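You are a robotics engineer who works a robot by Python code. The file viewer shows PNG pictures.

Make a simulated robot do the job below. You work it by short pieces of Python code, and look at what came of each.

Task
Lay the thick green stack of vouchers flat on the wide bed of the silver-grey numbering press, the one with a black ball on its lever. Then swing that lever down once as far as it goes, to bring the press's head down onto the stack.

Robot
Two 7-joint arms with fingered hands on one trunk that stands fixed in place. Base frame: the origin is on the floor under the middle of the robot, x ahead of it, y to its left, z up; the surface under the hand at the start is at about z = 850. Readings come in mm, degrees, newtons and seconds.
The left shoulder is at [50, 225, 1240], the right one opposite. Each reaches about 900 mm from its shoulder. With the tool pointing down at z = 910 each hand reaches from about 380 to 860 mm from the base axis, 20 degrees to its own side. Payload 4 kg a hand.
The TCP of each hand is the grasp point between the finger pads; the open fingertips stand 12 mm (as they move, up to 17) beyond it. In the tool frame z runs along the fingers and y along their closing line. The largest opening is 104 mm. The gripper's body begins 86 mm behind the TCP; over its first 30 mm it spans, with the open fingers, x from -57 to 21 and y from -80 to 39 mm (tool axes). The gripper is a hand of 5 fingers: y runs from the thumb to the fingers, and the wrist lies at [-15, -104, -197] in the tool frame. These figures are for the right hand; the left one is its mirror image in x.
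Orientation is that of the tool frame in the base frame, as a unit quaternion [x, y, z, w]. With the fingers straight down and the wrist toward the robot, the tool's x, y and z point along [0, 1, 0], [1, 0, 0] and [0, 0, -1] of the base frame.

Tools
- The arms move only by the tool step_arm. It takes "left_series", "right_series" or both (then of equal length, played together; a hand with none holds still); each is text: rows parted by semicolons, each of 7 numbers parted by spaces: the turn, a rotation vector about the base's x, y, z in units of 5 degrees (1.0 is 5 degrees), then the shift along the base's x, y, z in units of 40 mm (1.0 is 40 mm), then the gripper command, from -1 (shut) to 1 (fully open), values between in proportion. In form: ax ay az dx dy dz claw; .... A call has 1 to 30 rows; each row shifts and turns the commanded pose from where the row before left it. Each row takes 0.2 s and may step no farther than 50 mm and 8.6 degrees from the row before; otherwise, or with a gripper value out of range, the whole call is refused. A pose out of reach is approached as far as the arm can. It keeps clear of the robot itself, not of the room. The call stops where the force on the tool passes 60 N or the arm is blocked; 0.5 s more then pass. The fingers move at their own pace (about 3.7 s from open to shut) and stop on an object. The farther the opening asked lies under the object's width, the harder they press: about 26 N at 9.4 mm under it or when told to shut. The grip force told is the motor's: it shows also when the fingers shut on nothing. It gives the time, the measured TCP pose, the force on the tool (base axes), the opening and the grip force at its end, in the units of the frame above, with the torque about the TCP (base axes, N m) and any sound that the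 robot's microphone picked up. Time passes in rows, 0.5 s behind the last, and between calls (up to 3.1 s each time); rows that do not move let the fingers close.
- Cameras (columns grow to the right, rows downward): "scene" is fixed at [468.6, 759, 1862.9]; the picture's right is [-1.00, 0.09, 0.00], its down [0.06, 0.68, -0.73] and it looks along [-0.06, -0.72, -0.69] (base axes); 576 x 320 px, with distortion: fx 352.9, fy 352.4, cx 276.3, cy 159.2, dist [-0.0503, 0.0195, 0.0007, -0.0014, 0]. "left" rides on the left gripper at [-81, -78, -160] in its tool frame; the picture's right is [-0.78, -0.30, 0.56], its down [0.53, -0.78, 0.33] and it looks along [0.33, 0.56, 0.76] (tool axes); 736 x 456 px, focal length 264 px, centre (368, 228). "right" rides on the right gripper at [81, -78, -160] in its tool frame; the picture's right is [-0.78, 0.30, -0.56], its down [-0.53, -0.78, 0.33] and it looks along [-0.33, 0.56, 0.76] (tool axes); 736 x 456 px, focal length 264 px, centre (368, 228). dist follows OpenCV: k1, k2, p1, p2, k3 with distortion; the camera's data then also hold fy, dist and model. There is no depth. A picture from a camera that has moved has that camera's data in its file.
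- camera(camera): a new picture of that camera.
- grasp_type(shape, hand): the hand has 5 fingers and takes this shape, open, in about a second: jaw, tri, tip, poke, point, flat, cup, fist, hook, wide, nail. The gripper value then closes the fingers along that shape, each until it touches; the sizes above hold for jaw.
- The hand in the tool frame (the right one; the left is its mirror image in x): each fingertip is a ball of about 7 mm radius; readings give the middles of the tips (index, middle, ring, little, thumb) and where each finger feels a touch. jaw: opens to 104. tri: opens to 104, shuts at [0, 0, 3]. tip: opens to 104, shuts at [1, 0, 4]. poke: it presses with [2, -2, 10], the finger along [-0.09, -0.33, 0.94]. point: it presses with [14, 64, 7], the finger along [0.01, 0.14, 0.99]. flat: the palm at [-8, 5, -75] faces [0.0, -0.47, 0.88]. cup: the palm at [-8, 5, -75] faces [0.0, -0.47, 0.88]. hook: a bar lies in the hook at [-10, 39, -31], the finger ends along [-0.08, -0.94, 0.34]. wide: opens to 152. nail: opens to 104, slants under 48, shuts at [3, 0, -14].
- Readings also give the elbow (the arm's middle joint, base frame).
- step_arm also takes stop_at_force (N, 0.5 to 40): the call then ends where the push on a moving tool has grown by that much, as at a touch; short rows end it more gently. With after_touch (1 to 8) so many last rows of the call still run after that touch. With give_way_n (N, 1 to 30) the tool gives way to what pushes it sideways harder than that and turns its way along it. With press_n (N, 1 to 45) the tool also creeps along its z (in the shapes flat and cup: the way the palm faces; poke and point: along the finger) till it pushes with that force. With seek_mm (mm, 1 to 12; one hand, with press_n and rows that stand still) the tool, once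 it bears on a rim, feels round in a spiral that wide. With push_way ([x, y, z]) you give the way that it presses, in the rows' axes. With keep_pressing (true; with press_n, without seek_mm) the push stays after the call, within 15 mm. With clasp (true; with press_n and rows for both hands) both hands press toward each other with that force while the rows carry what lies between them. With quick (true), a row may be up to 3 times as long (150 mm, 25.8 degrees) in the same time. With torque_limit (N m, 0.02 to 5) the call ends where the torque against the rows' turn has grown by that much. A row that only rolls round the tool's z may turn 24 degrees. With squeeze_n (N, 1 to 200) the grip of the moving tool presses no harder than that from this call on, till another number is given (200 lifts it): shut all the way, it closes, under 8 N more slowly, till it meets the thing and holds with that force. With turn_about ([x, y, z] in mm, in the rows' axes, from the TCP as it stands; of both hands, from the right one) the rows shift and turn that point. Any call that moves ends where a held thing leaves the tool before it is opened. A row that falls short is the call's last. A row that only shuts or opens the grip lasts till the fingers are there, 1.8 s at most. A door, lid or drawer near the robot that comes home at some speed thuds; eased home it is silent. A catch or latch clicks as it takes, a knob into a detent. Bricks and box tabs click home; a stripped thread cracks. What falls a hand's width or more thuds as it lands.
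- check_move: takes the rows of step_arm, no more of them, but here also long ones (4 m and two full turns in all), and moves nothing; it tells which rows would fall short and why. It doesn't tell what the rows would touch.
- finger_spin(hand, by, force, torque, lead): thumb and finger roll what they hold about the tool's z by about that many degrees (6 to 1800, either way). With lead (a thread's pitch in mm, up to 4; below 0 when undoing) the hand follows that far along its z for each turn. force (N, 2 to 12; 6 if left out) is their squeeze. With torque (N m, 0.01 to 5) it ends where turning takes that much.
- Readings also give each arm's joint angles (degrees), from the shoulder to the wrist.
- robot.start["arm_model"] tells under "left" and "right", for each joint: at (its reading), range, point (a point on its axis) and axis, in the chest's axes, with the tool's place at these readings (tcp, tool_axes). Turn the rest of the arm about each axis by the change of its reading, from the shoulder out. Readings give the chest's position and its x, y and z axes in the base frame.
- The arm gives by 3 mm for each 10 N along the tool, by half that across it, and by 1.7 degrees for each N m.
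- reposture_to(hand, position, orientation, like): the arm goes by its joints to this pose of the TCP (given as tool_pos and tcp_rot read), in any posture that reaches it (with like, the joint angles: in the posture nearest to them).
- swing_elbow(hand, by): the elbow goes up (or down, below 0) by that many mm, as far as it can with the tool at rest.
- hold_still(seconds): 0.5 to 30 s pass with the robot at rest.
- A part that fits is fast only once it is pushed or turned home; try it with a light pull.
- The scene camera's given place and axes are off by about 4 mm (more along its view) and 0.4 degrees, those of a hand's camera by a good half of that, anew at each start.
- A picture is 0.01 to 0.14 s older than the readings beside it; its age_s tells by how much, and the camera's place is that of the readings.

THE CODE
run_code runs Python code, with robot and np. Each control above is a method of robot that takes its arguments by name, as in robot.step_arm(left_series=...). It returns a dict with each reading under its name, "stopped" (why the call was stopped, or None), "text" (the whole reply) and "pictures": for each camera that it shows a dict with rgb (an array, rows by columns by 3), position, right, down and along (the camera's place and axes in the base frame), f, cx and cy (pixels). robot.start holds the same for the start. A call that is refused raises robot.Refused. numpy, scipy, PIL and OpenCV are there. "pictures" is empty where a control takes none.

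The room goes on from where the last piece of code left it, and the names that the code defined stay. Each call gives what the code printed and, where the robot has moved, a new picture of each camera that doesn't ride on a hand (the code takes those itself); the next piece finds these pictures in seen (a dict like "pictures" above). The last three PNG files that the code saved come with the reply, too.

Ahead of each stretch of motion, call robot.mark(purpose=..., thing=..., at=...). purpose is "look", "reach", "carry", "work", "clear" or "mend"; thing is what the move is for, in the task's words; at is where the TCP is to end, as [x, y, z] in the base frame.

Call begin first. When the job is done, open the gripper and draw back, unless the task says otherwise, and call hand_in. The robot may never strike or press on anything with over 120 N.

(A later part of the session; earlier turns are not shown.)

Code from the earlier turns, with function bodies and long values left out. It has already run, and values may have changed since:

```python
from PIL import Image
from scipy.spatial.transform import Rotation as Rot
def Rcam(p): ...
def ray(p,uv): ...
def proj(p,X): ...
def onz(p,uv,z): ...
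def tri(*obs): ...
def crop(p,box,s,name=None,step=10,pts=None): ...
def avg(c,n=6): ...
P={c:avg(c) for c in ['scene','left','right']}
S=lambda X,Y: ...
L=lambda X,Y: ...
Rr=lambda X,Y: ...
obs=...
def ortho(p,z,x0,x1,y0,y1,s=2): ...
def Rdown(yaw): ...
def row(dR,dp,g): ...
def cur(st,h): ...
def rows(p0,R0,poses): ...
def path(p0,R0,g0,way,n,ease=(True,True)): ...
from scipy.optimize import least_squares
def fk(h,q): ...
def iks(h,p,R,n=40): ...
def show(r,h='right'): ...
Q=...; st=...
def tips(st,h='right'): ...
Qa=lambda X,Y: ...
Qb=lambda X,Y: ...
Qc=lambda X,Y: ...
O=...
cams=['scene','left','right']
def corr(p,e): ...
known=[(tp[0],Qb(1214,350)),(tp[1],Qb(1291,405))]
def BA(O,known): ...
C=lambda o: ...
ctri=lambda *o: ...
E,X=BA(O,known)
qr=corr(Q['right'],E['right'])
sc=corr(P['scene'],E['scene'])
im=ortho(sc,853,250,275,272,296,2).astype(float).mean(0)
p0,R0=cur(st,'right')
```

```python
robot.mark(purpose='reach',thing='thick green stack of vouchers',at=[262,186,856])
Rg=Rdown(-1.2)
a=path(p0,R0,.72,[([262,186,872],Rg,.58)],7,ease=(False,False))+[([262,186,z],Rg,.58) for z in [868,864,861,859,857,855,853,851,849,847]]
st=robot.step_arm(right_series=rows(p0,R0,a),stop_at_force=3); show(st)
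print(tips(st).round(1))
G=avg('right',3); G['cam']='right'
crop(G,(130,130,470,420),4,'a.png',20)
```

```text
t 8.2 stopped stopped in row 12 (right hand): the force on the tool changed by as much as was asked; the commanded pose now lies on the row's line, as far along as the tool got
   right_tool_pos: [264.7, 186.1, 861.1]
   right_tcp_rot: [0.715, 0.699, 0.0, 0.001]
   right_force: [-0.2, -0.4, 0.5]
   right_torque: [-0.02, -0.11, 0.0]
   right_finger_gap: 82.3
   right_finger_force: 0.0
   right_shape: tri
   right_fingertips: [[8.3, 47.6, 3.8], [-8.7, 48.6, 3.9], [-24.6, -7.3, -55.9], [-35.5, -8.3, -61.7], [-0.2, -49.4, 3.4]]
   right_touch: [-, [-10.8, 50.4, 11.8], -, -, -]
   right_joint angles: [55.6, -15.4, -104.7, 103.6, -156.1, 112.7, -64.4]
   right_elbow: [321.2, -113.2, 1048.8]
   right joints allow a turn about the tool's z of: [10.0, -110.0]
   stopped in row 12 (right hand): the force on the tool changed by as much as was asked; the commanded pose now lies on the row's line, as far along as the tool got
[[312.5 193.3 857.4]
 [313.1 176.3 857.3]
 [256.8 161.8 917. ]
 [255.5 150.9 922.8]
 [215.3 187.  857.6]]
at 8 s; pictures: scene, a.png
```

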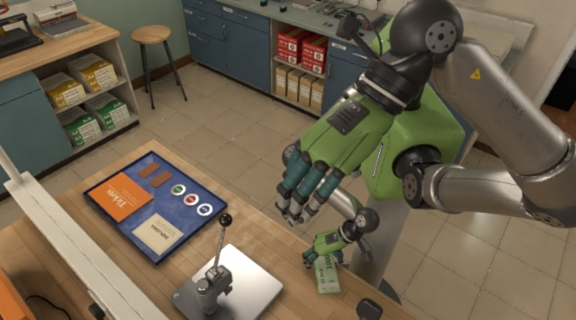

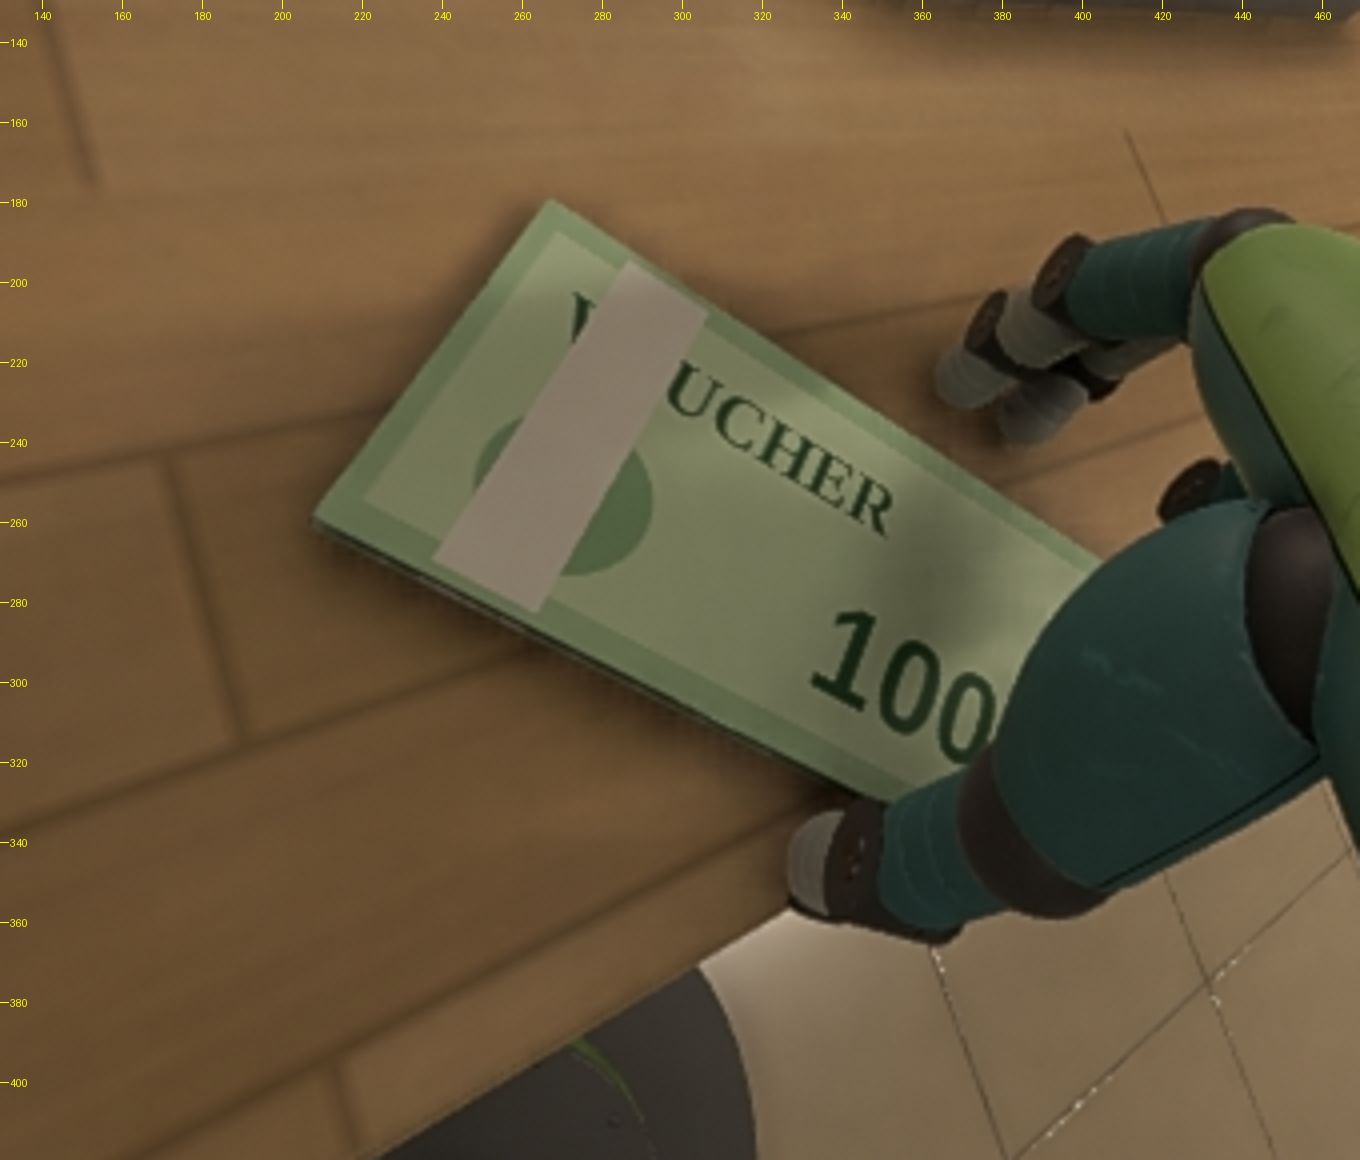

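```python
Ga=lambda X,Y:(G,(130+X/4-.5,130+Y/4-.5))
O['TL']=O['TL']+[Ga(551,197)];O['BL']=O['BL']+[Ga(311,516)]
O['T1']=O['T1']+[Ga(166,456)];O['T2']=O['T2']+[Ga(244,745)];O['T4']=O['T4']+[Ga(97,186)];O['T5']=O['T5']+[Ga(1126,130)]
known2=known+[(tips(st)[0],Ga(967,377)),(tips(st)[1],Ga(1030,415))]
def BA(O,known,ZT=849.7):
    keys=list(O); X0=np.array([tri(*O[k])[0] for k in keys])
    def f(x):
        E=dict(zip(cams,x[:18].reshape(3,6))); zt,zs=x[18:20]; X=x[20:].reshape(-1,3); r=[(zt-ZT)/.2]
        for c,sg in zip(cams,[1,.6,.6]): r+=list(E[c][:3]/(.3*sg))+list(E[c][3:]/(np.array([3,3,6])*sg))
        for k,Xk in zip(keys,X):
            for p,uv in O[k]: r+=list((proj(corr(p,E[p['cam']]),Xk)[0]-uv)/.35)
            if k[0]=='T' and k[1].isdigit(): r.append((Xk[2]-zt)/.1)
            if k in('TL','TR','BR','BL'): r.append((Xk[2]-zs)/.1)
        for Xk,(p,uv) in known: r+=list((proj(corr(p,E[p['cam']]),Xk)[0]-uv)/1.)
        return np.array(r)
    s=least_squares(f,np.r_[np.zeros(18),849,856,X0.ravel()],loss='soft_l1')
    E=dict(zip(cams,s.x[:18].reshape(3,6))); print('cost',s.cost,{c:E[c].round(2) for c in E},'zt,zs',s.x[18:20])
    X=dict(zip(keys,s.x[20:].reshape(-1,3)))
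    for k in keys:
        if not k[1].isdigit(): print(k,X[k].round(1))
    return E,X
E,X=BA(O,known2)
print('bedBL',ctri(Qa(200,143),L(227,493)),'bedFL',ctri(Qa(535,1020),L(568,738),Rr(682,568)),'bedFR',ctri(Qa(1360,1025),L(963,353),S(555,350)))
g=corr(G,E['right']); print(g['position'])
im=ortho(g,857,220,240,195,290,14); Image.fromarray(np.clip(im*1.8,0,255).astype(np.uint8)).save('a.png')
print(robot.check_move(right_series='0 0 0 0 0 0 0.58')['text'])
```

```text
cost 46.970052383232584 {'scene': array([ 0.1 ,  0.13, -0.1 ,  1.59,  0.12,  9.74]), 'left': array([-0.23, -0.07, -0.  , -0.18, -0.03, -1.52]), 'right': array([ 0.04, -0.14, -0.04,  0.04, -0.29, -1.78])} zt,zs [849.71594617 854.76887721]
TL [295.3 280.  854.8]
TR [292.2 140.3 854.8]
BR [226.5 141.5 854.8]
BL [229.2 281.5 854.8]
ball [ 539.2  231.2 1178.3]
screwR [713.7 257.  869.5]
coltop [ 612.2  305.6 1016.3]
hL [546.4 269.1 904.4]
hR [578.1 238.3 904.4]
bedBL (array([517. , 364.3, 865.2]), [1.0, 1.0]) bedFL (array([399.7, 250. , 867.5]), [0.5, 1.0, 1.0]) bedFR (array([558.4,  93.4, 869.5]), [1.1, 1.3, 1.6])
[ 186.85722403  271.33960803 1022.86650261]
every row is in reach
right fingertips at the last pose, as now bent (base frame): [[312.0, 193.0, 858.0], [313.0, 176.0, 858.0], [257.0, 161.0, 916.0], [255.0, 150.0, 923.0], [215.0, 187.0, 858.0]]
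at 8 s; pictures: scene, a.png
```

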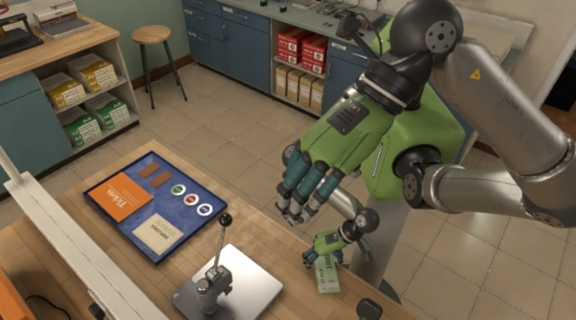

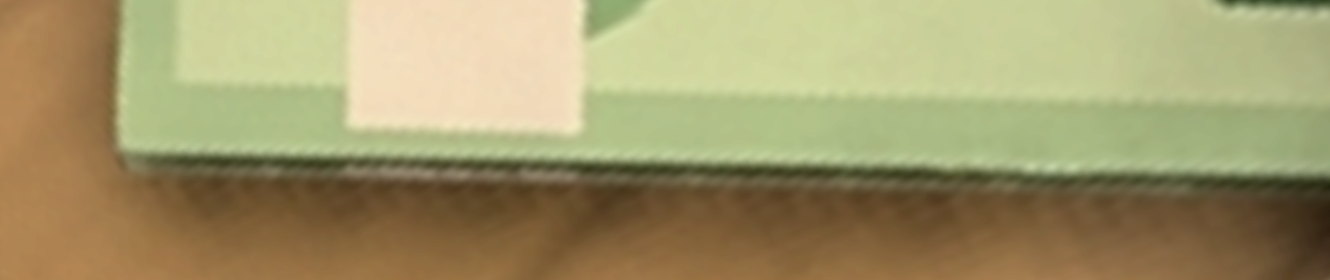

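```python
robot.mark(purpose='reach',thing='thick green stack of vouchers',at=[261,186,860])
st=robot.step_arm(right_series='0 0 0 -0.045 0 0 0.5; 0 0 0 -0.035 0 0 0.5; 0 0 0 0 0 0 0.5; 0 0 0 0 0 0 -1; 0 0 0 0 0 0 -1; 0 0 0 0 0 0 -1',press_n=3,squeeze_n=10); show(st)
print(tips(st).round(1))
G2=avg('right',3); G2['cam']='right'
crop(G2,(130,130,470,420),4,'a.png',20)
```

```text
t 10.8 stopped None
   right_tool_pos: [261.4, 187.8, 862.1]
   right_tcp_rot: [0.715, 0.699, 0.0, 0.001]
   right_force: [1.9, -1.2, 4.5]
   right_mean force: [0.69, -0.17, 3.51]
   right_torque: [-0.03, -0.06, 0.0]
   right_finger_gap: 61.0
   right_finger_force: 5.3
   right_shape: tri
   right_fingertips: [[9.2, 36.9, 4.7], [-8.6, 35.3, 3.4], [-24.1, -7.1, -60.8], [-36.0, -7.1, -67.1], [-0.2, -38.7, 3.0]]
   right_touch: [[9.5, 31.8, 6.2], [-9.5, 32.8, 7.4], -, -, [0.0, -33.6, 5.6]]
   right_joint angles: [55.4, -15.7, -104.9, 103.7, -156.0, 113.1, -64.1]
   right_elbow: [317.8, -112.3, 1049.5]
   right joints allow a turn about the tool's z of: [10.0, 0.0]
[[298.5 196.2 857.4]
 [296.5 178.4 858.8]
 [253.7 164.  922.9]
 [253.4 152.1 929.2]
 [222.7 188.5 859. ]]
at 11 s; pictures: scene, a.png
```

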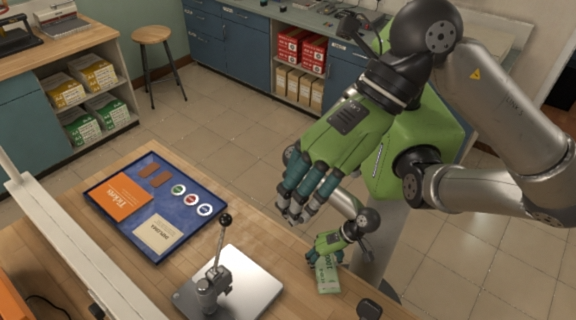

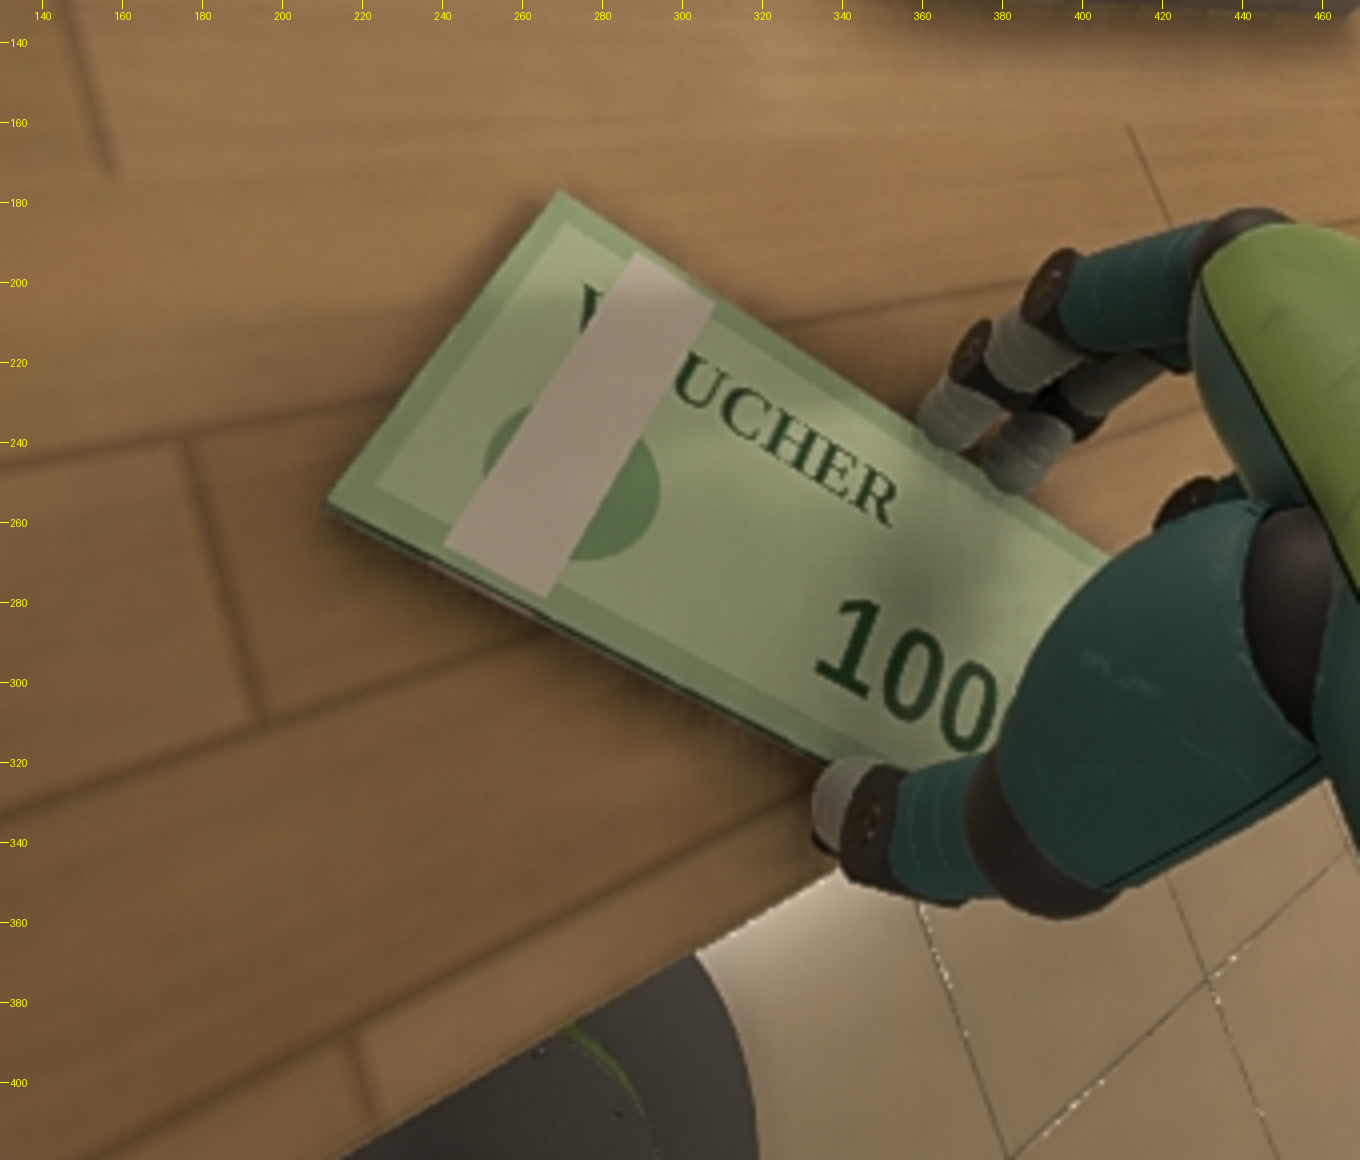

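```python
robot.mark(purpose='carry',thing='thick green stack of vouchers',at=[603,220,880])
st=robot.step_arm(right_series='0 0 0 0 0 0.07 -1; 0 0 0 0.02 0 0.1 -1; 0 0 0 0.05 0 0.1 -1'); show(st)
print(tips(st).round(1))
G3=avg('right',3); G3['cam']='right'
crop(G3,(130,130,470,420),4,'a.png',20)
```

```text
t 11.8 stopped stopped in row 3 (right hand): the held thing left the tool; the commanded pose is now the measured one
   right_tool_pos: [263.3, 187.1, 871.6]
   right_tcp_rot: [0.715, 0.699, -0.002, 0.002]
   right_force: [0.4, -0.1, -0.2]
   right_torque: [-0.03, 0.01, -0.04]
   right_finger_gap: 44.7
   right_finger_force: 0.1
   right_shape: tri
   right_fingertips: [[8.8, 30.3, 3.5], [-9.3, 28.7, 4.0], [-25.6, -6.8, -59.1], [-36.2, -7.9, -64.8], [0.1, -29.4, 2.5]]
   right_joint angles: [53.5, -15.0, -102.1, 104.5, -158.5, 115.0, -67.5]
   right_elbow: [314.9, -115.5, 1038.6]
   right joints allow a turn about the tool's z of: [0.0, -110.0]
   stopped in row 3 (right hand): the held thing left the tool; the commanded pose is now the measured one
[[293.8 195.2 868.1]
 [291.8 177.1 867.7]
 [255.9 162.  930.8]
 [254.6 151.5 936.6]
 [233.9 187.9 869.1]]
at 13 s; pictures: scene, a.png
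```

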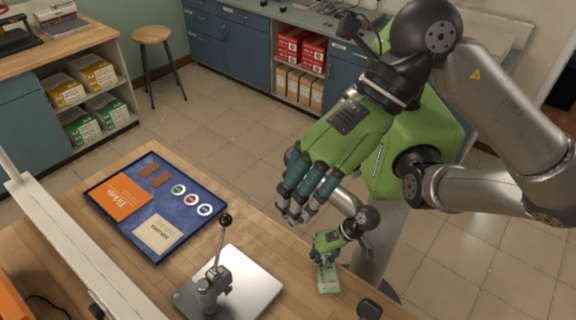

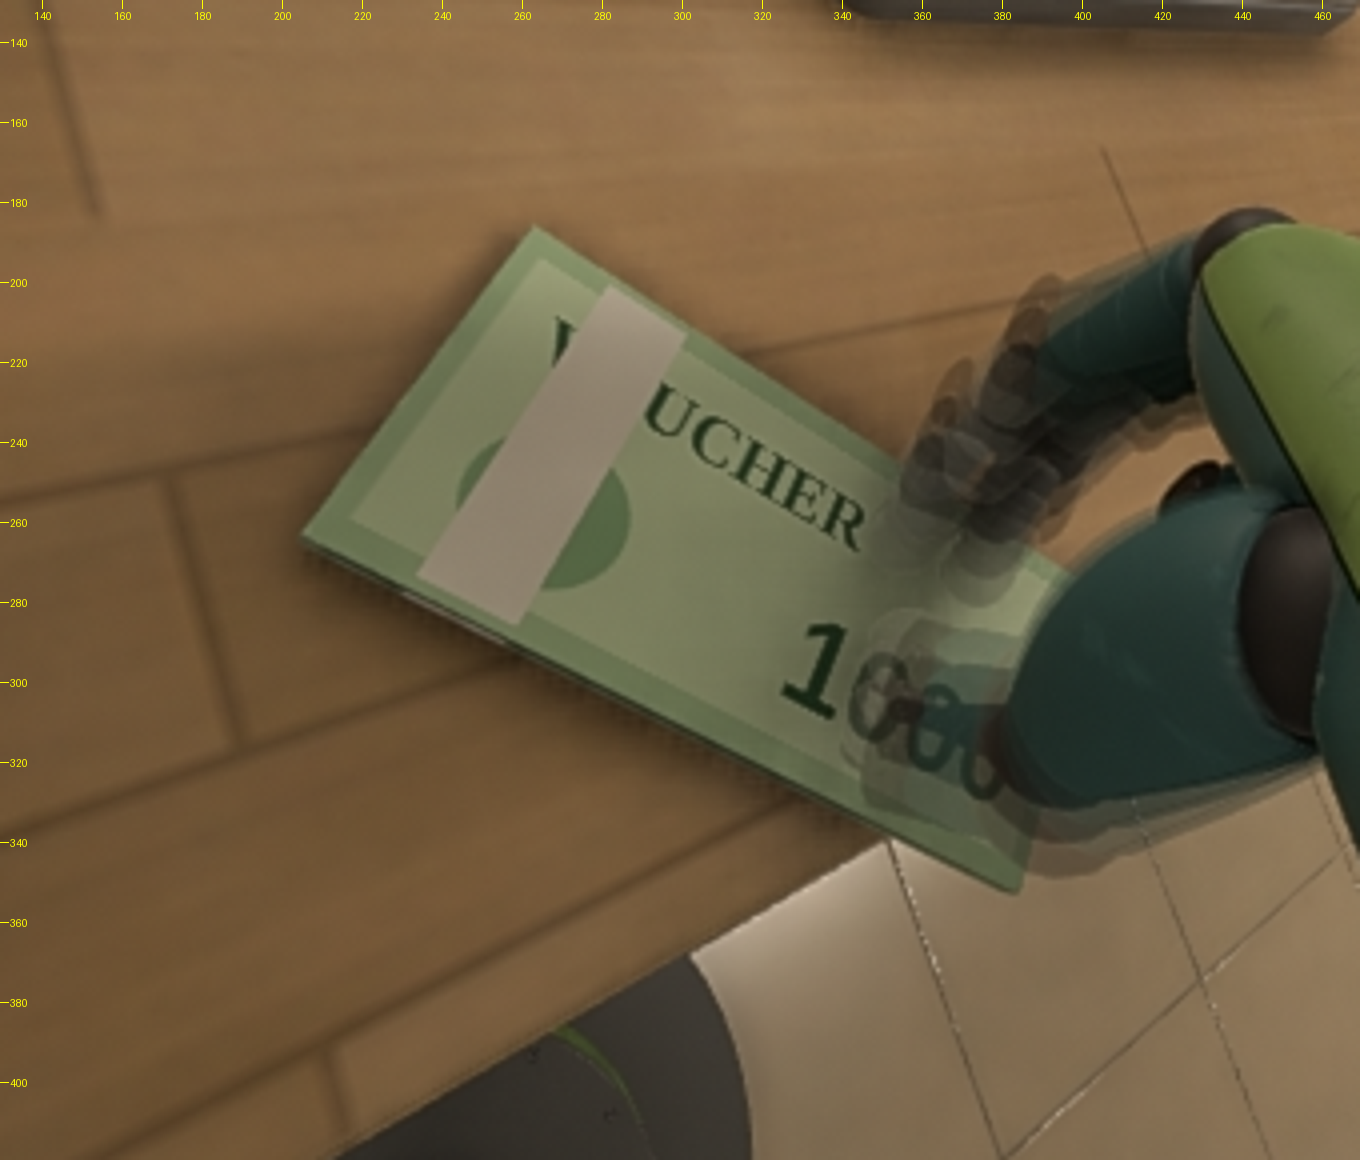

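```python
G4=avg('right',6); G4['cam']='right'
crop(G4,(180,160,420,380),6,'a.png',20)
g=corr(G4,E['right']); print(g['position'])
im=ortho(g,855,216,240,130,290,10); Image.fromarray(np.clip(im*1.8,0,255).astype(np.uint8)).save('b.png')
Image.fromarray(ortho(g,855,150,350,100,330,5)).save('c.png')
```

```text
[ 185.16051838  270.13777715 1033.66908744]
at 13 s; pictures: a.png, b.png, c.png
```

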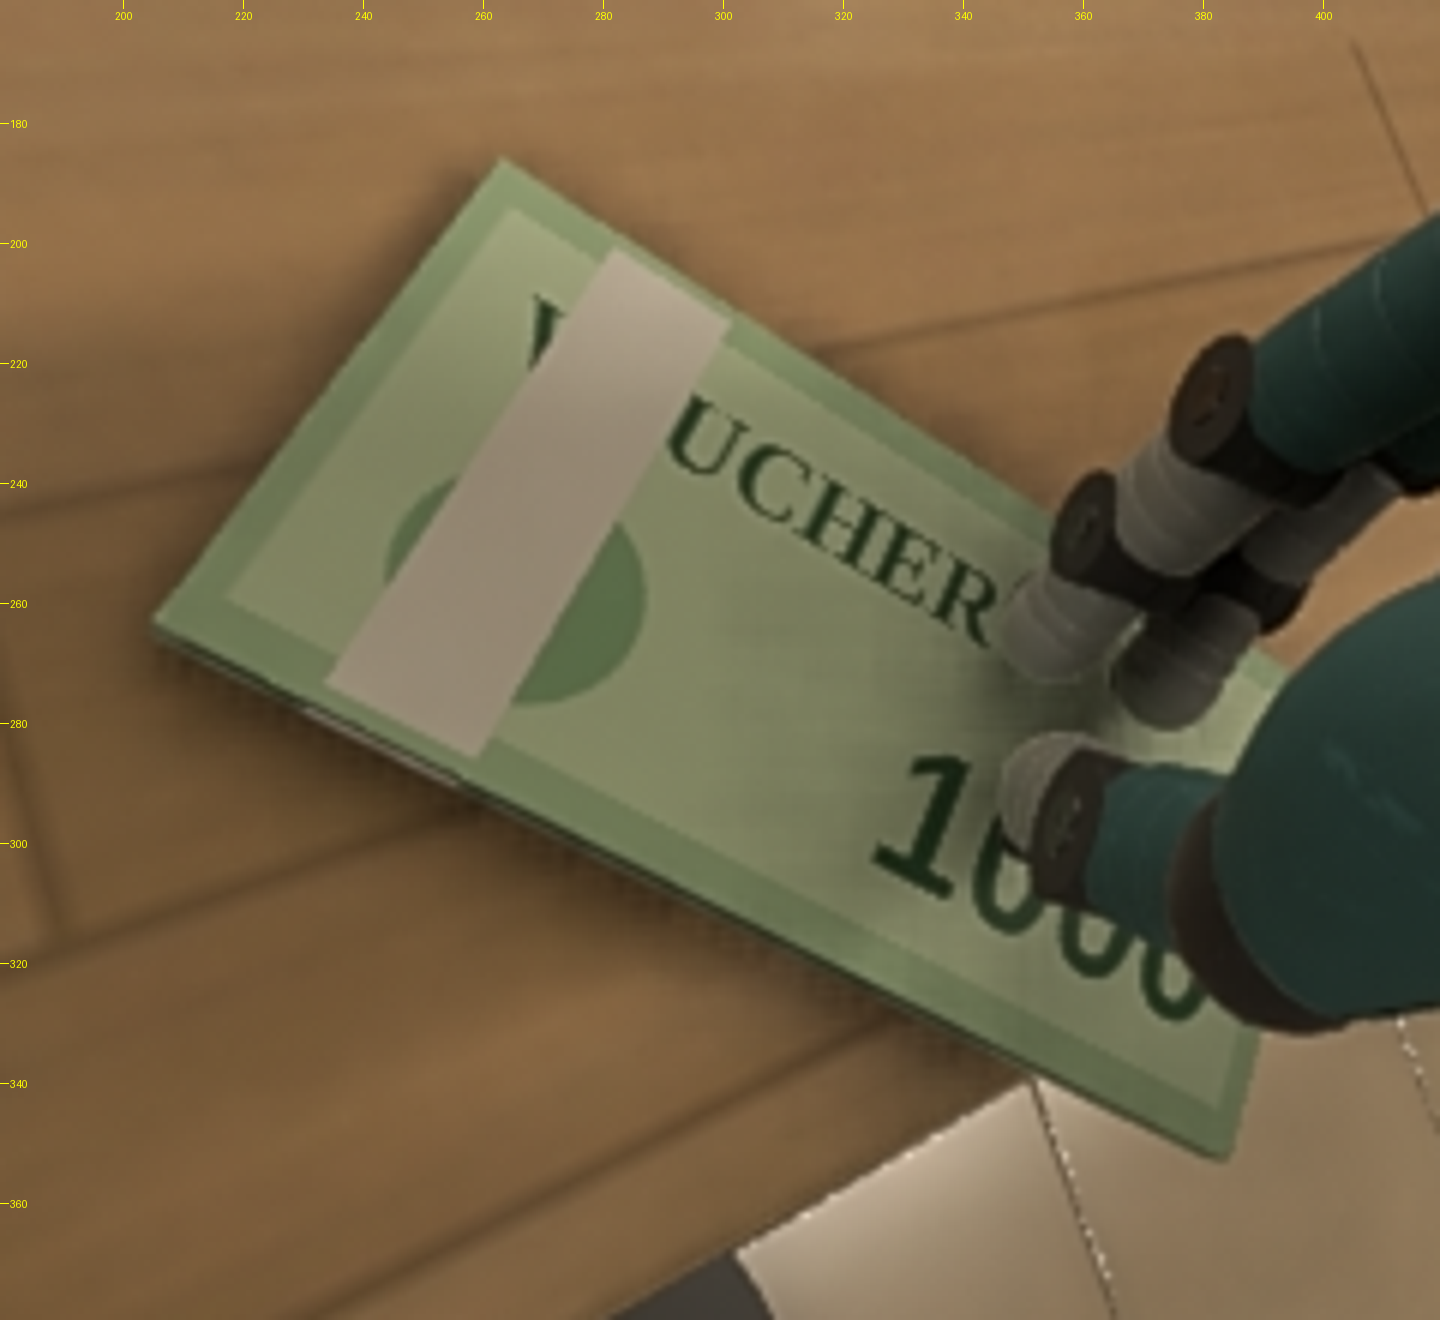

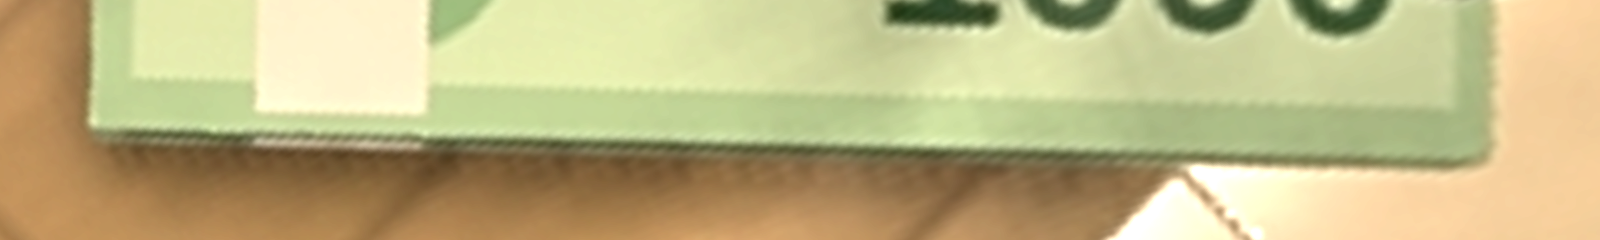

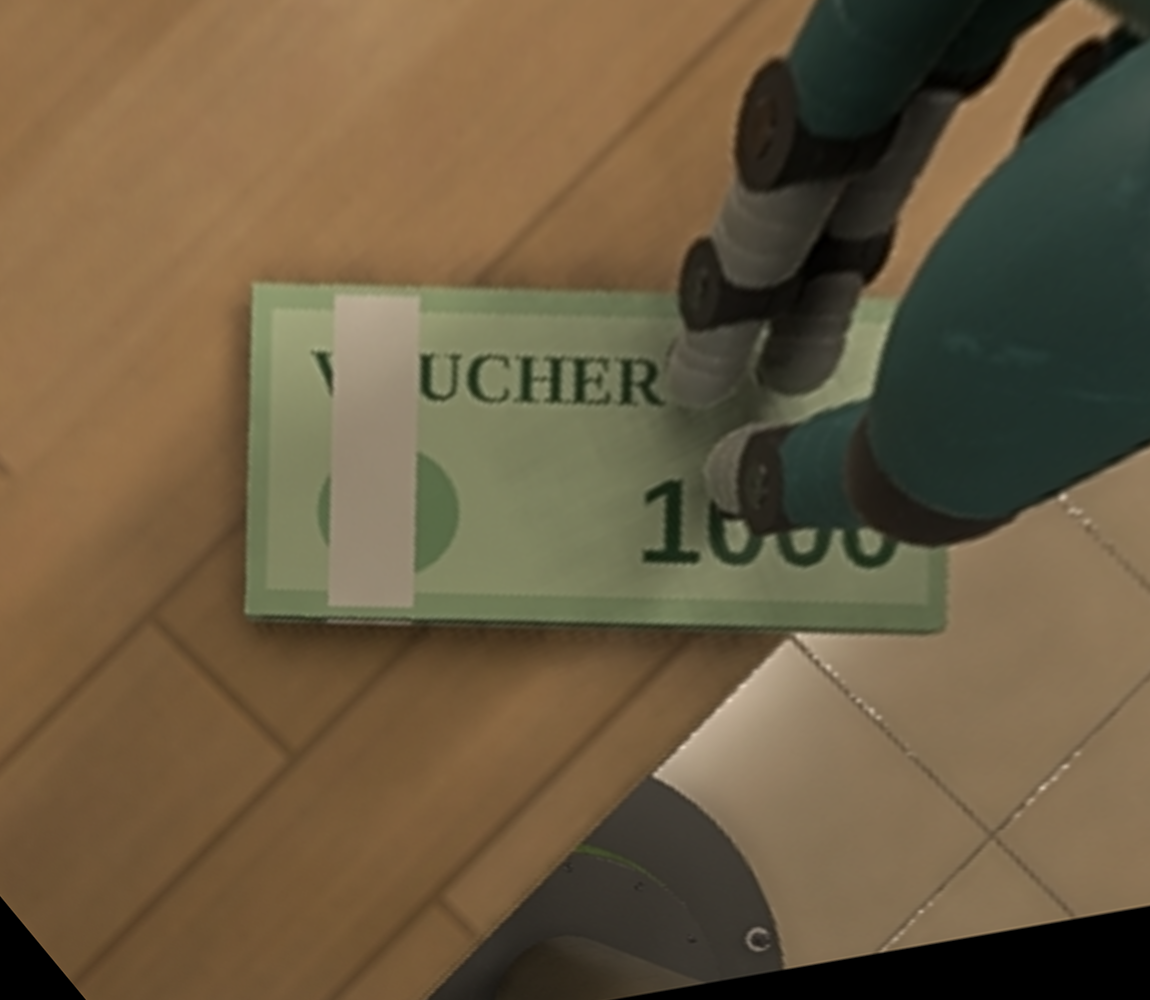

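```python
robot.mark(purpose='mend',thing='thick green stack of vouchers',at=[260,190,860])
p0,R0=cur(st,'right')
Rg=Rdown(-1.2)
a=[(p0,R0,.5),(p0,R0,.5),([261,189,870],Rg,.5),([259.5,190,866],Rg,.5),([259.5,190,863],Rg,.5),([259.5,190,861],Rg,.5),([259.5,190,859.6],Rg,.5),([259.5,190,858.8],Rg,.5)]
print(robot.check_move(right_series=rows(p0,R0,a))['text'])
st=robot.step_arm(right_series='0 0 0 0 0 0 0.5; 0 0 0 0 0 0 0.5'); show(st)
```

```text
every row is in reach
right fingertips at the last pose, as now bent (base frame): [[268.0, 199.0, 854.0], [270.0, 181.0, 855.0], [253.0, 166.0, 914.0], [251.0, 154.0, 921.0], [250.0, 190.0, 856.0]]
t 14.3 stopped None
   right_tool_pos: [263.2, 187.2, 871.7]
   right_tcp_rot: [0.715, 0.699, -0.001, 0.002]
   right_force: [0.8, -0.5, -0.1]
   right_mean force: [-0.02, 0.06, 0.32]
   right_torque: [0.0, 0.0, 0.02]
   right_finger_gap: 77.2
   right_finger_force: 0.0
   right_shape: tri
   right_fingertips: [[9.2, 45.5, 4.0], [-9.6, 46.0, 3.4], [-24.3, -6.6, -55.5], [-37.3, -8.4, -62.7], [0.0, -46.7, 3.0]]
   right_joint angles: [53.5, -15.1, -102.1, 104.5, -158.5, 115.0, -67.5]
   right_elbow: [314.9, -115.5, 1038.6]
   right joints allow a turn about the tool's z of: [0.0, -110.0]
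at 14 s; pictures: scene
```

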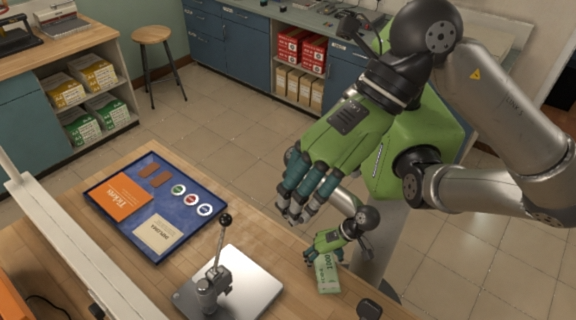

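```python
st=robot.step_arm(right_series=rows(p0,R0,a[2:]+[a[-1]]*2)); show(st); print(tips(st).round(1))
```

```text
t 16.0 stopped None
   right_tool_pos: [258.6, 190.3, 862.3]
   right_tcp_rot: [0.715, 0.699, 0.006, 0.001]
   right_force: [-0.8, 1.3, 6.3]
   right_mean force: [-0.7, 0.43, 6.08]
   right_torque: [-0.05, -0.23, 0.07]
   right_finger_gap: 77.3
   right_finger_force: 0.0
   right_shape: tri
   right_fingertips: [[9.2, 45.5, 4.0], [-8.0, 45.9, 3.9], [-24.3, -6.6, -55.5], [-37.3, -8.4, -62.7], [0.0, -46.7, 3.0]]
   right_touch: [-, [-12.1, 45.7, 11.7], -, -, -]
   right_joint angles: [49.9, -14.9, -102.2, 103.4, -163.0, 114.8, -69.4]
   right_elbow: [301.1, -115.2, 1022.3]
   right joints allow a turn about the tool's z of: [0.0, 0.0]
[[304.3 198.5 858.8]
 [304.3 181.3 858.8]
 [250.9 165.8 917.6]
 [248.7 152.8 924.6]
 [211.9 191.4 858.8]]
at 16 s; pictures: scene
```

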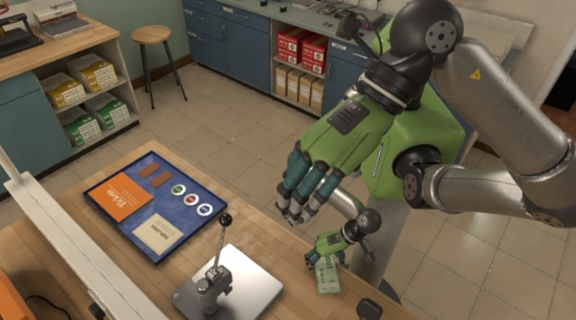

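```python
st=robot.step_arm(right_series='-0.4 -0.14 0 0 0 0 0.5; 0 0 0 0 0 0 -1; 0 0 0 0 0 0 -1; 0 0 0 0 0 0 -1',squeeze_n=6); show(st); print(tips(st).round(1))
G5=avg('right',3); G5['cam']='right'
crop(G5,(280,170,440,370),6,'a.png',20)
```

```text
t 18.2 stopped None
   right_tool_pos: [259.8, 191.4, 860.8]
   right_tcp_rot: [0.714, 0.7, -0.006, 0.012]
   right_force: [-1.6, 0.1, 5.8]
   right_mean force: [-0.95, -0.17, 6.07]
   right_torque: [0.01, 0.21, 0.03]
   right_finger_gap: 60.5
   right_finger_force: 5.1
   right_shape: tri
   right_fingertips: [[9.0, 35.0, 4.2], [-8.5, 34.7, 4.0], [-25.4, -7.3, -62.2], [-35.8, -7.7, -68.1], [0.2, -40.1, 3.5]]
   right_touch: [[9.7, 32.6, 8.2], [-9.0, 30.3, 6.4], -, -, [0.8, -41.2, 7.9]]
   right_joint angles: [52.1, -16.4, -103.4, 102.0, -159.6, 115.2, -68.1]
   right_elbow: [308.6, -106.6, 1035.1]
   right joints allow a turn about the tool's z of: [0.0, -10.0]
[[295.  199.6 856.7]
 [294.4 182.1 857.3]
 [251.5 167.7 923.6]
 [250.8 157.5 929.7]
 [219.7 192.3 856.9]]
at 18 s; pictures: scene, a.png
```

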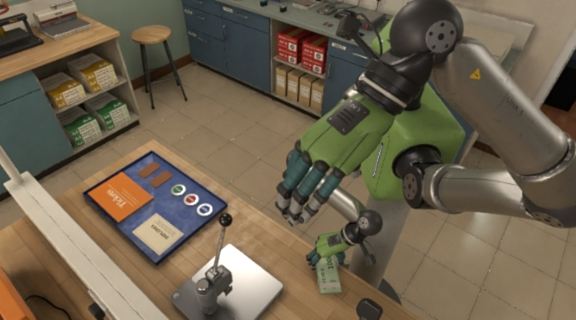

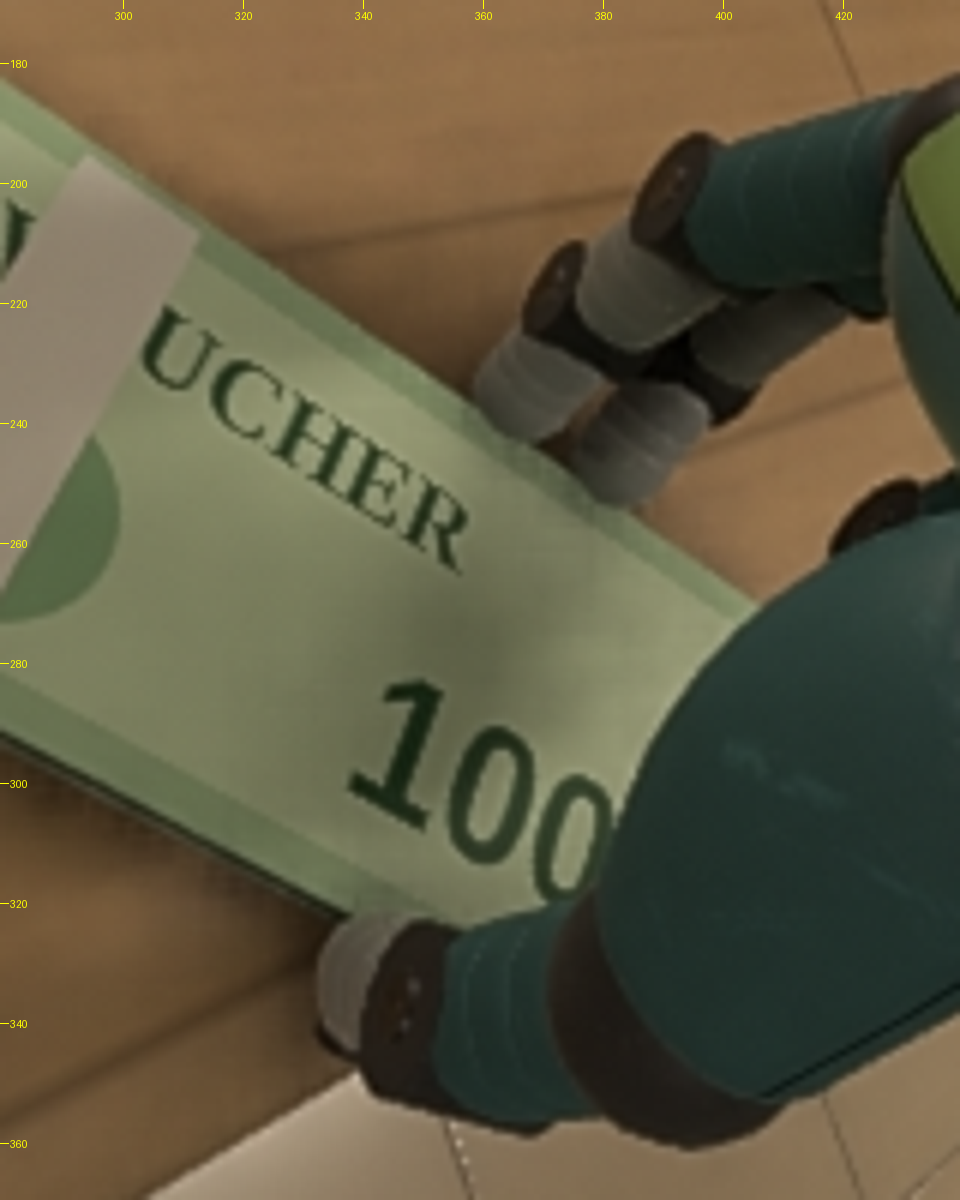

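```python
e=np.array([onz(*C(o),850)[:2] for o in [Rr(0,995),Rr(700,1028),Rr(1440,1062),L(1230,1010),L(835,1348),S(700,15),S(1600,622),Qb(290,1398),Qb(830,1092)]]); print(np.c_[e,e.sum(1)].round(1))
print('tray',[onz(corr(P['right'],E['right']),uv,860).round(0) for uv in [(300,305),(311,212)]])
p0,R0=cur(st,'right')
for x in [280,300,320,340,360,380,400]:
    T=np.array([x,407-x,p0[2]]); Rt=Rot.from_euler('z',-43.5,degrees=True)*R0
    mid=(p0+T)/2+[8,8,0]
    a=path(p0,R0,-1,[(mid,Rot.from_euler('z',-18,degrees=True)*R0,-1),(T,Rt,-1)],16)
    T2=T+[-20,-20,0]
    a+=[(T2+[0,0,3],Rdown(-44.7),.5),(T2+[0,0,-5],Rdown(-44.7),.5),(T2+[0,0,30],Rdown(-44.7),.5),([480,80,890],Rdown(0),-1),([550,160,885],Rdown(45),-1),([603,220,885],Rdown(45),-1)]
    print(x,robot.check_move(right_series=rows(p0,R0,a))['text'].split('\n')[0])
```

```text
[[ 169.7  222.7  392.4]
 [ 310.7   83.6  394.3]
 [ 531.  -133.1  397.9]
 [ 312.1   83.7  395.8]
 [ 181.8  214.2  396. ]
 [ 495.8  -97.4  398.4]
 [ 158.9  238.8  397.7]
 [ 154.5  240.3  394.9]
 [ 203.2  192.3  395.5]]
tray [array([567., -83., 860.]), array([793., 143., 860.])]
280 every row is in reach
300 every row is in reach
320 every row is in reach
340 every row is in reach
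360 every row is in reach
380 every row is in reach
400 every row is in reach
at 18 s; pictures: scene
```

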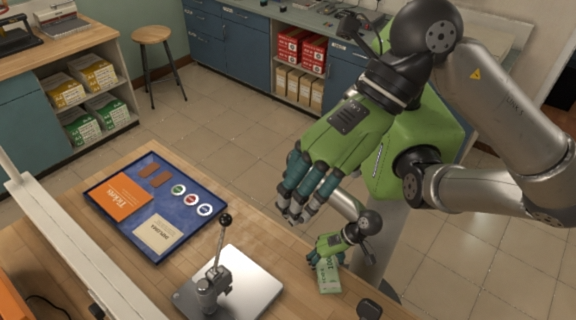

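```python
T=np.array([328,82,p0[2]]); Rt=Rot.from_euler('z',-43.5,degrees=True)*R0
robot.mark(purpose='mend',thing='thick green stack of vouchers',at=list(T))
a=path(p0,R0,-1,[((p0+T)/2+[6,6,0],Rot.from_euler('z',-20,degrees=True)*R0,-1),(T,Rt,-1)],16)
s=rows(p0,R0,a); c=robot.check_move(right_series=s)['text']; print(c)
if c.startswith('every'):
    st=robot.step_arm(right_series=s,press_n=4.5,push_way=[0,0,-1]); show(st); print(tips(st).round(1))
    G6=avg('right',3); G6['cam']='right'
    crop(G6,(0,0,736,456),2,'a.png',50)
    Image.fromarray(ortho(corr(G6,E['right']),855,250,450,0,230,5)).save('c.png')
```

```text
every row is in reach
right fingertips at the last pose, as now bent (base frame): [[361.0, 61.0, 855.0], [347.0, 49.0, 856.0], [307.0, 70.0, 922.0], [300.0, 62.0, 928.0], [300.0, 109.0, 855.0]]
t 21.8 stopped None
   right_tool_pos: [328.0, 81.9, 861.0]
   right_tcp_rot: [0.922, 0.387, -0.011, 0.012]
   right_force: [-0.6, 2.3, 5.6]
   right_torque: [0.13, 0.08, -0.02]
   right_finger_gap: 60.3
   right_finger_force: 5.4
   right_shape: tri
   right_fingertips: [[9.1, 35.5, 3.9], [-8.5, 34.7, 4.0], [-25.5, -4.9, -62.8], [-37.5, -5.9, -69.1], [0.2, -40.1, 3.5]]
   right_touch: [[10.1, 30.9, 6.2], [-8.8, 29.8, 6.3], -, -, [1.8, -39.5, 7.6]]
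   right_joint angles: [70.5, -9.5, -107.8, 101.5, -123.8, 116.4, -22.0]
   right_elbow: [372.4, -149.3, 1119.8]
   right joints allow a turn about the tool's z of: [250.0, -170.0]
[[359.7  63.4 857.3]
 [346.8  51.4 857.7]
 [307.3  69.1 924.5]
 [298.3  61.4 931.1]
 [299.5 110.  857. ]]
at 22 s; pictures: scene, a.png, c.png
```

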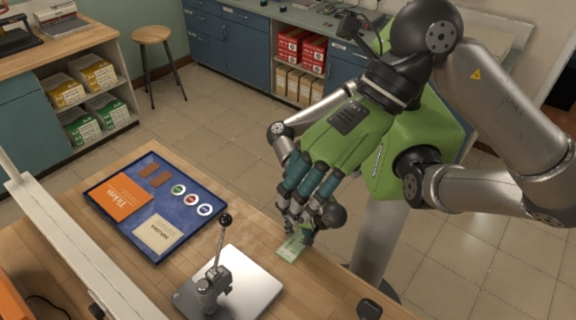

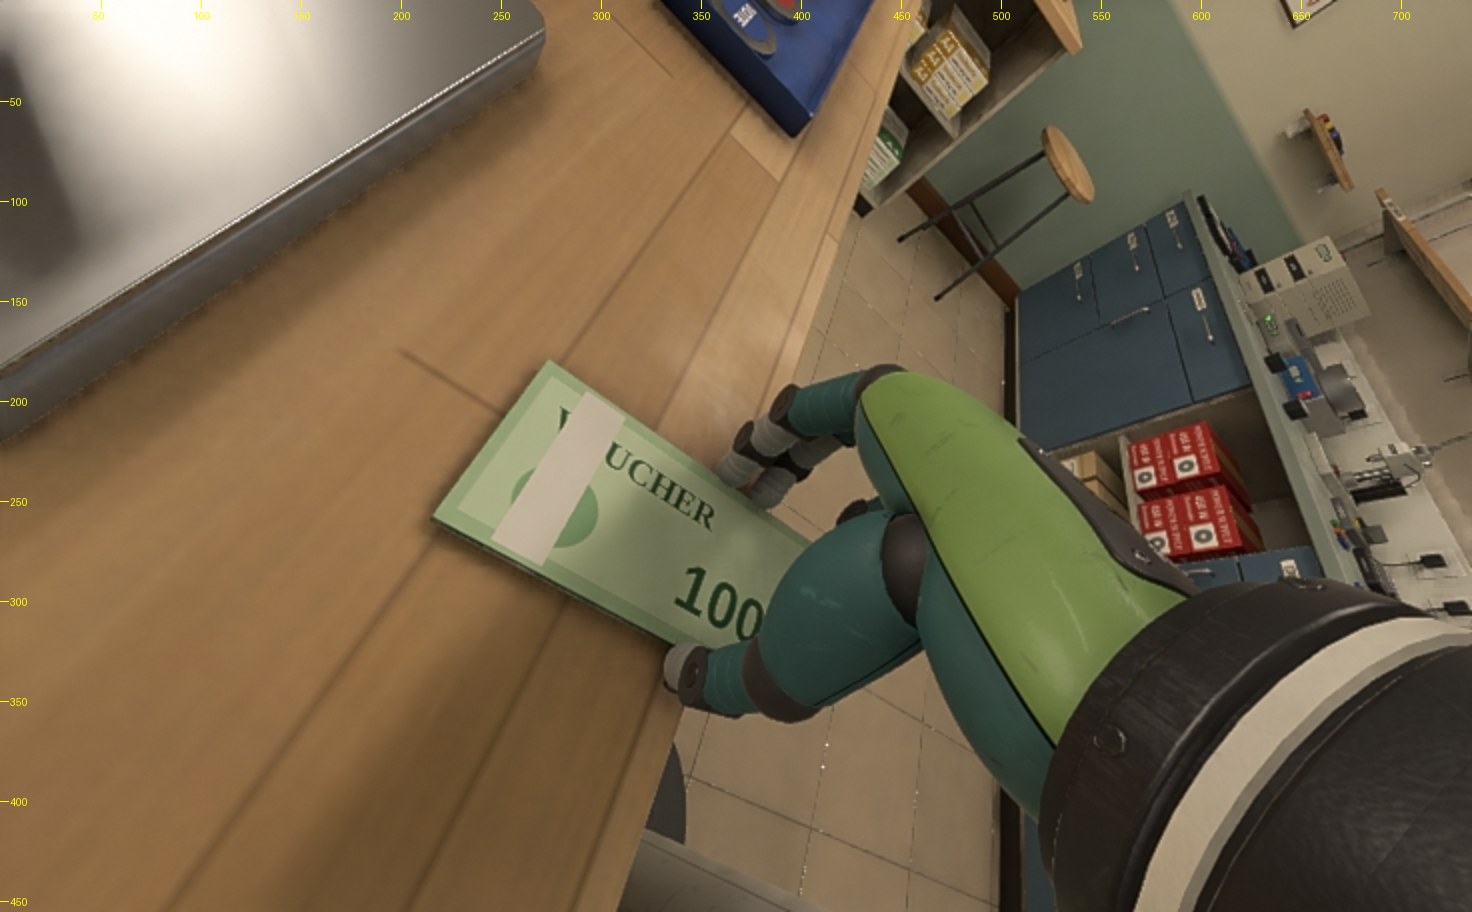

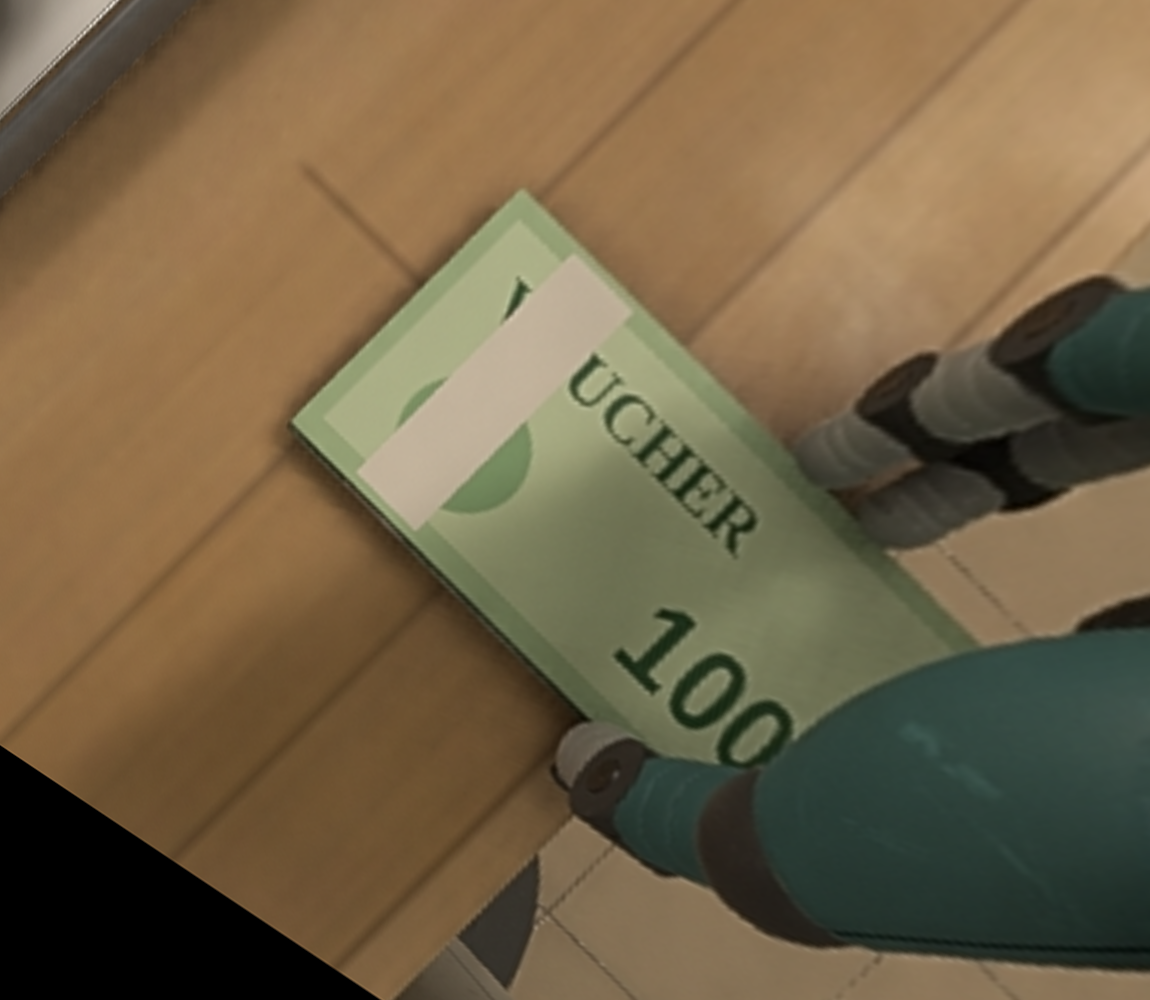

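```python
import re,ast
def cmdoff(st,g,h='right'):
    # offset of the commanded pose from the measured one (dithered against rounding)
    t=tips(st,h); o=[]
    for d in [0,.25,.5,.75]:
        r=robot.check_move(**{h+'_series':'0 0 0 %f %f %f %f'%(d/40,d/40,d/40,g)})
        f=np.array(r[h+' fingertips at the last pose, as now bent (base frame)'],float)
        o.append((f-d-t)[[0,1,4,4]].mean(0))
    return np.mean(o,0)
off=cmdoff(st,-1); print(off)
p0,R0=cur(st,'right'); pc=p0+off
nt=lambda n,t,z:np.array([(n+t)/2**.5,(n-t)/2**.5,z])
Rg=Rdown(-44.4)
a=[(nt(289.8,173,862),R0,.46),(nt(289,172.5,863.5),R0,.46),(nt(286,172,864),Rg,.46),(nt(278,172,864),Rg,.46),(nt(269,172,863.5),Rg,.46),(nt(263.5,172,862),Rg,.46),(nt(262,172,858.5),Rg,.46),(nt(262,172,855.8),Rg,.46)]
s=rows(pc,R0,a); c=robot.check_move(right_series=s)['text']; print(c, a[-1][0])
if c.startswith('every'):
    robot.mark(purpose='mend',thing='thick green stack of vouchers',at=list(a[-1][0]))
    st=robot.step_arm(right_series=s); show(st); print(tips(st).round(1))
    G7=avg('right',3); G7['cam']='right'
    crop(G7,(100,110,470,420),4,'a.png',20)
```

```text
[-0.16208915 -0.27721541 -0.4230509 ]
every row is in reach
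right fingertips at the last pose, as now bent (base frame): [[339.0, 45.0, 851.0], [326.0, 32.0, 851.0], [286.0, 49.0, 919.0], [277.0, 41.0, 925.0], [278.0, 92.0, 852.0]] [306.88434303  63.63961031 855.8       ]
t 23.6 stopped None
   right_tool_pos: [307.2, 64.7, 855.5]
   right_tcp_rot: [0.922, 0.386, -0.002, 0.002]
   right_force: [0.8, 0.1, -1.3]
   right_torque: [-0.04, -0.01, 0.01]
   right_finger_gap: 75.6
   right_finger_force: 0.1
   right_shape: tri
   right_fingertips: [[9.2, 45.1, 4.0], [-7.9, 45.1, 3.8], [-25.3, -6.5, -55.1], [-36.2, -7.6, -62.0], [0.6, -45.8, 3.1]]
   right_joint angles: [71.7, -8.0, -111.3, 107.7, -122.4, 114.8, -15.2]
   right_elbow: [373.0, -155.1, 1123.3]
   right joints allow a turn about the tool's z of: [250.0, -170.0]
[[345.8  39.6 851.5]
 [333.8  27.4 851.8]
 [284.9  51.5 910.7]
 [276.5  44.6 917.7]
 [275.   97.3 852.3]]
at 24 s; pictures: scene, a.png
```

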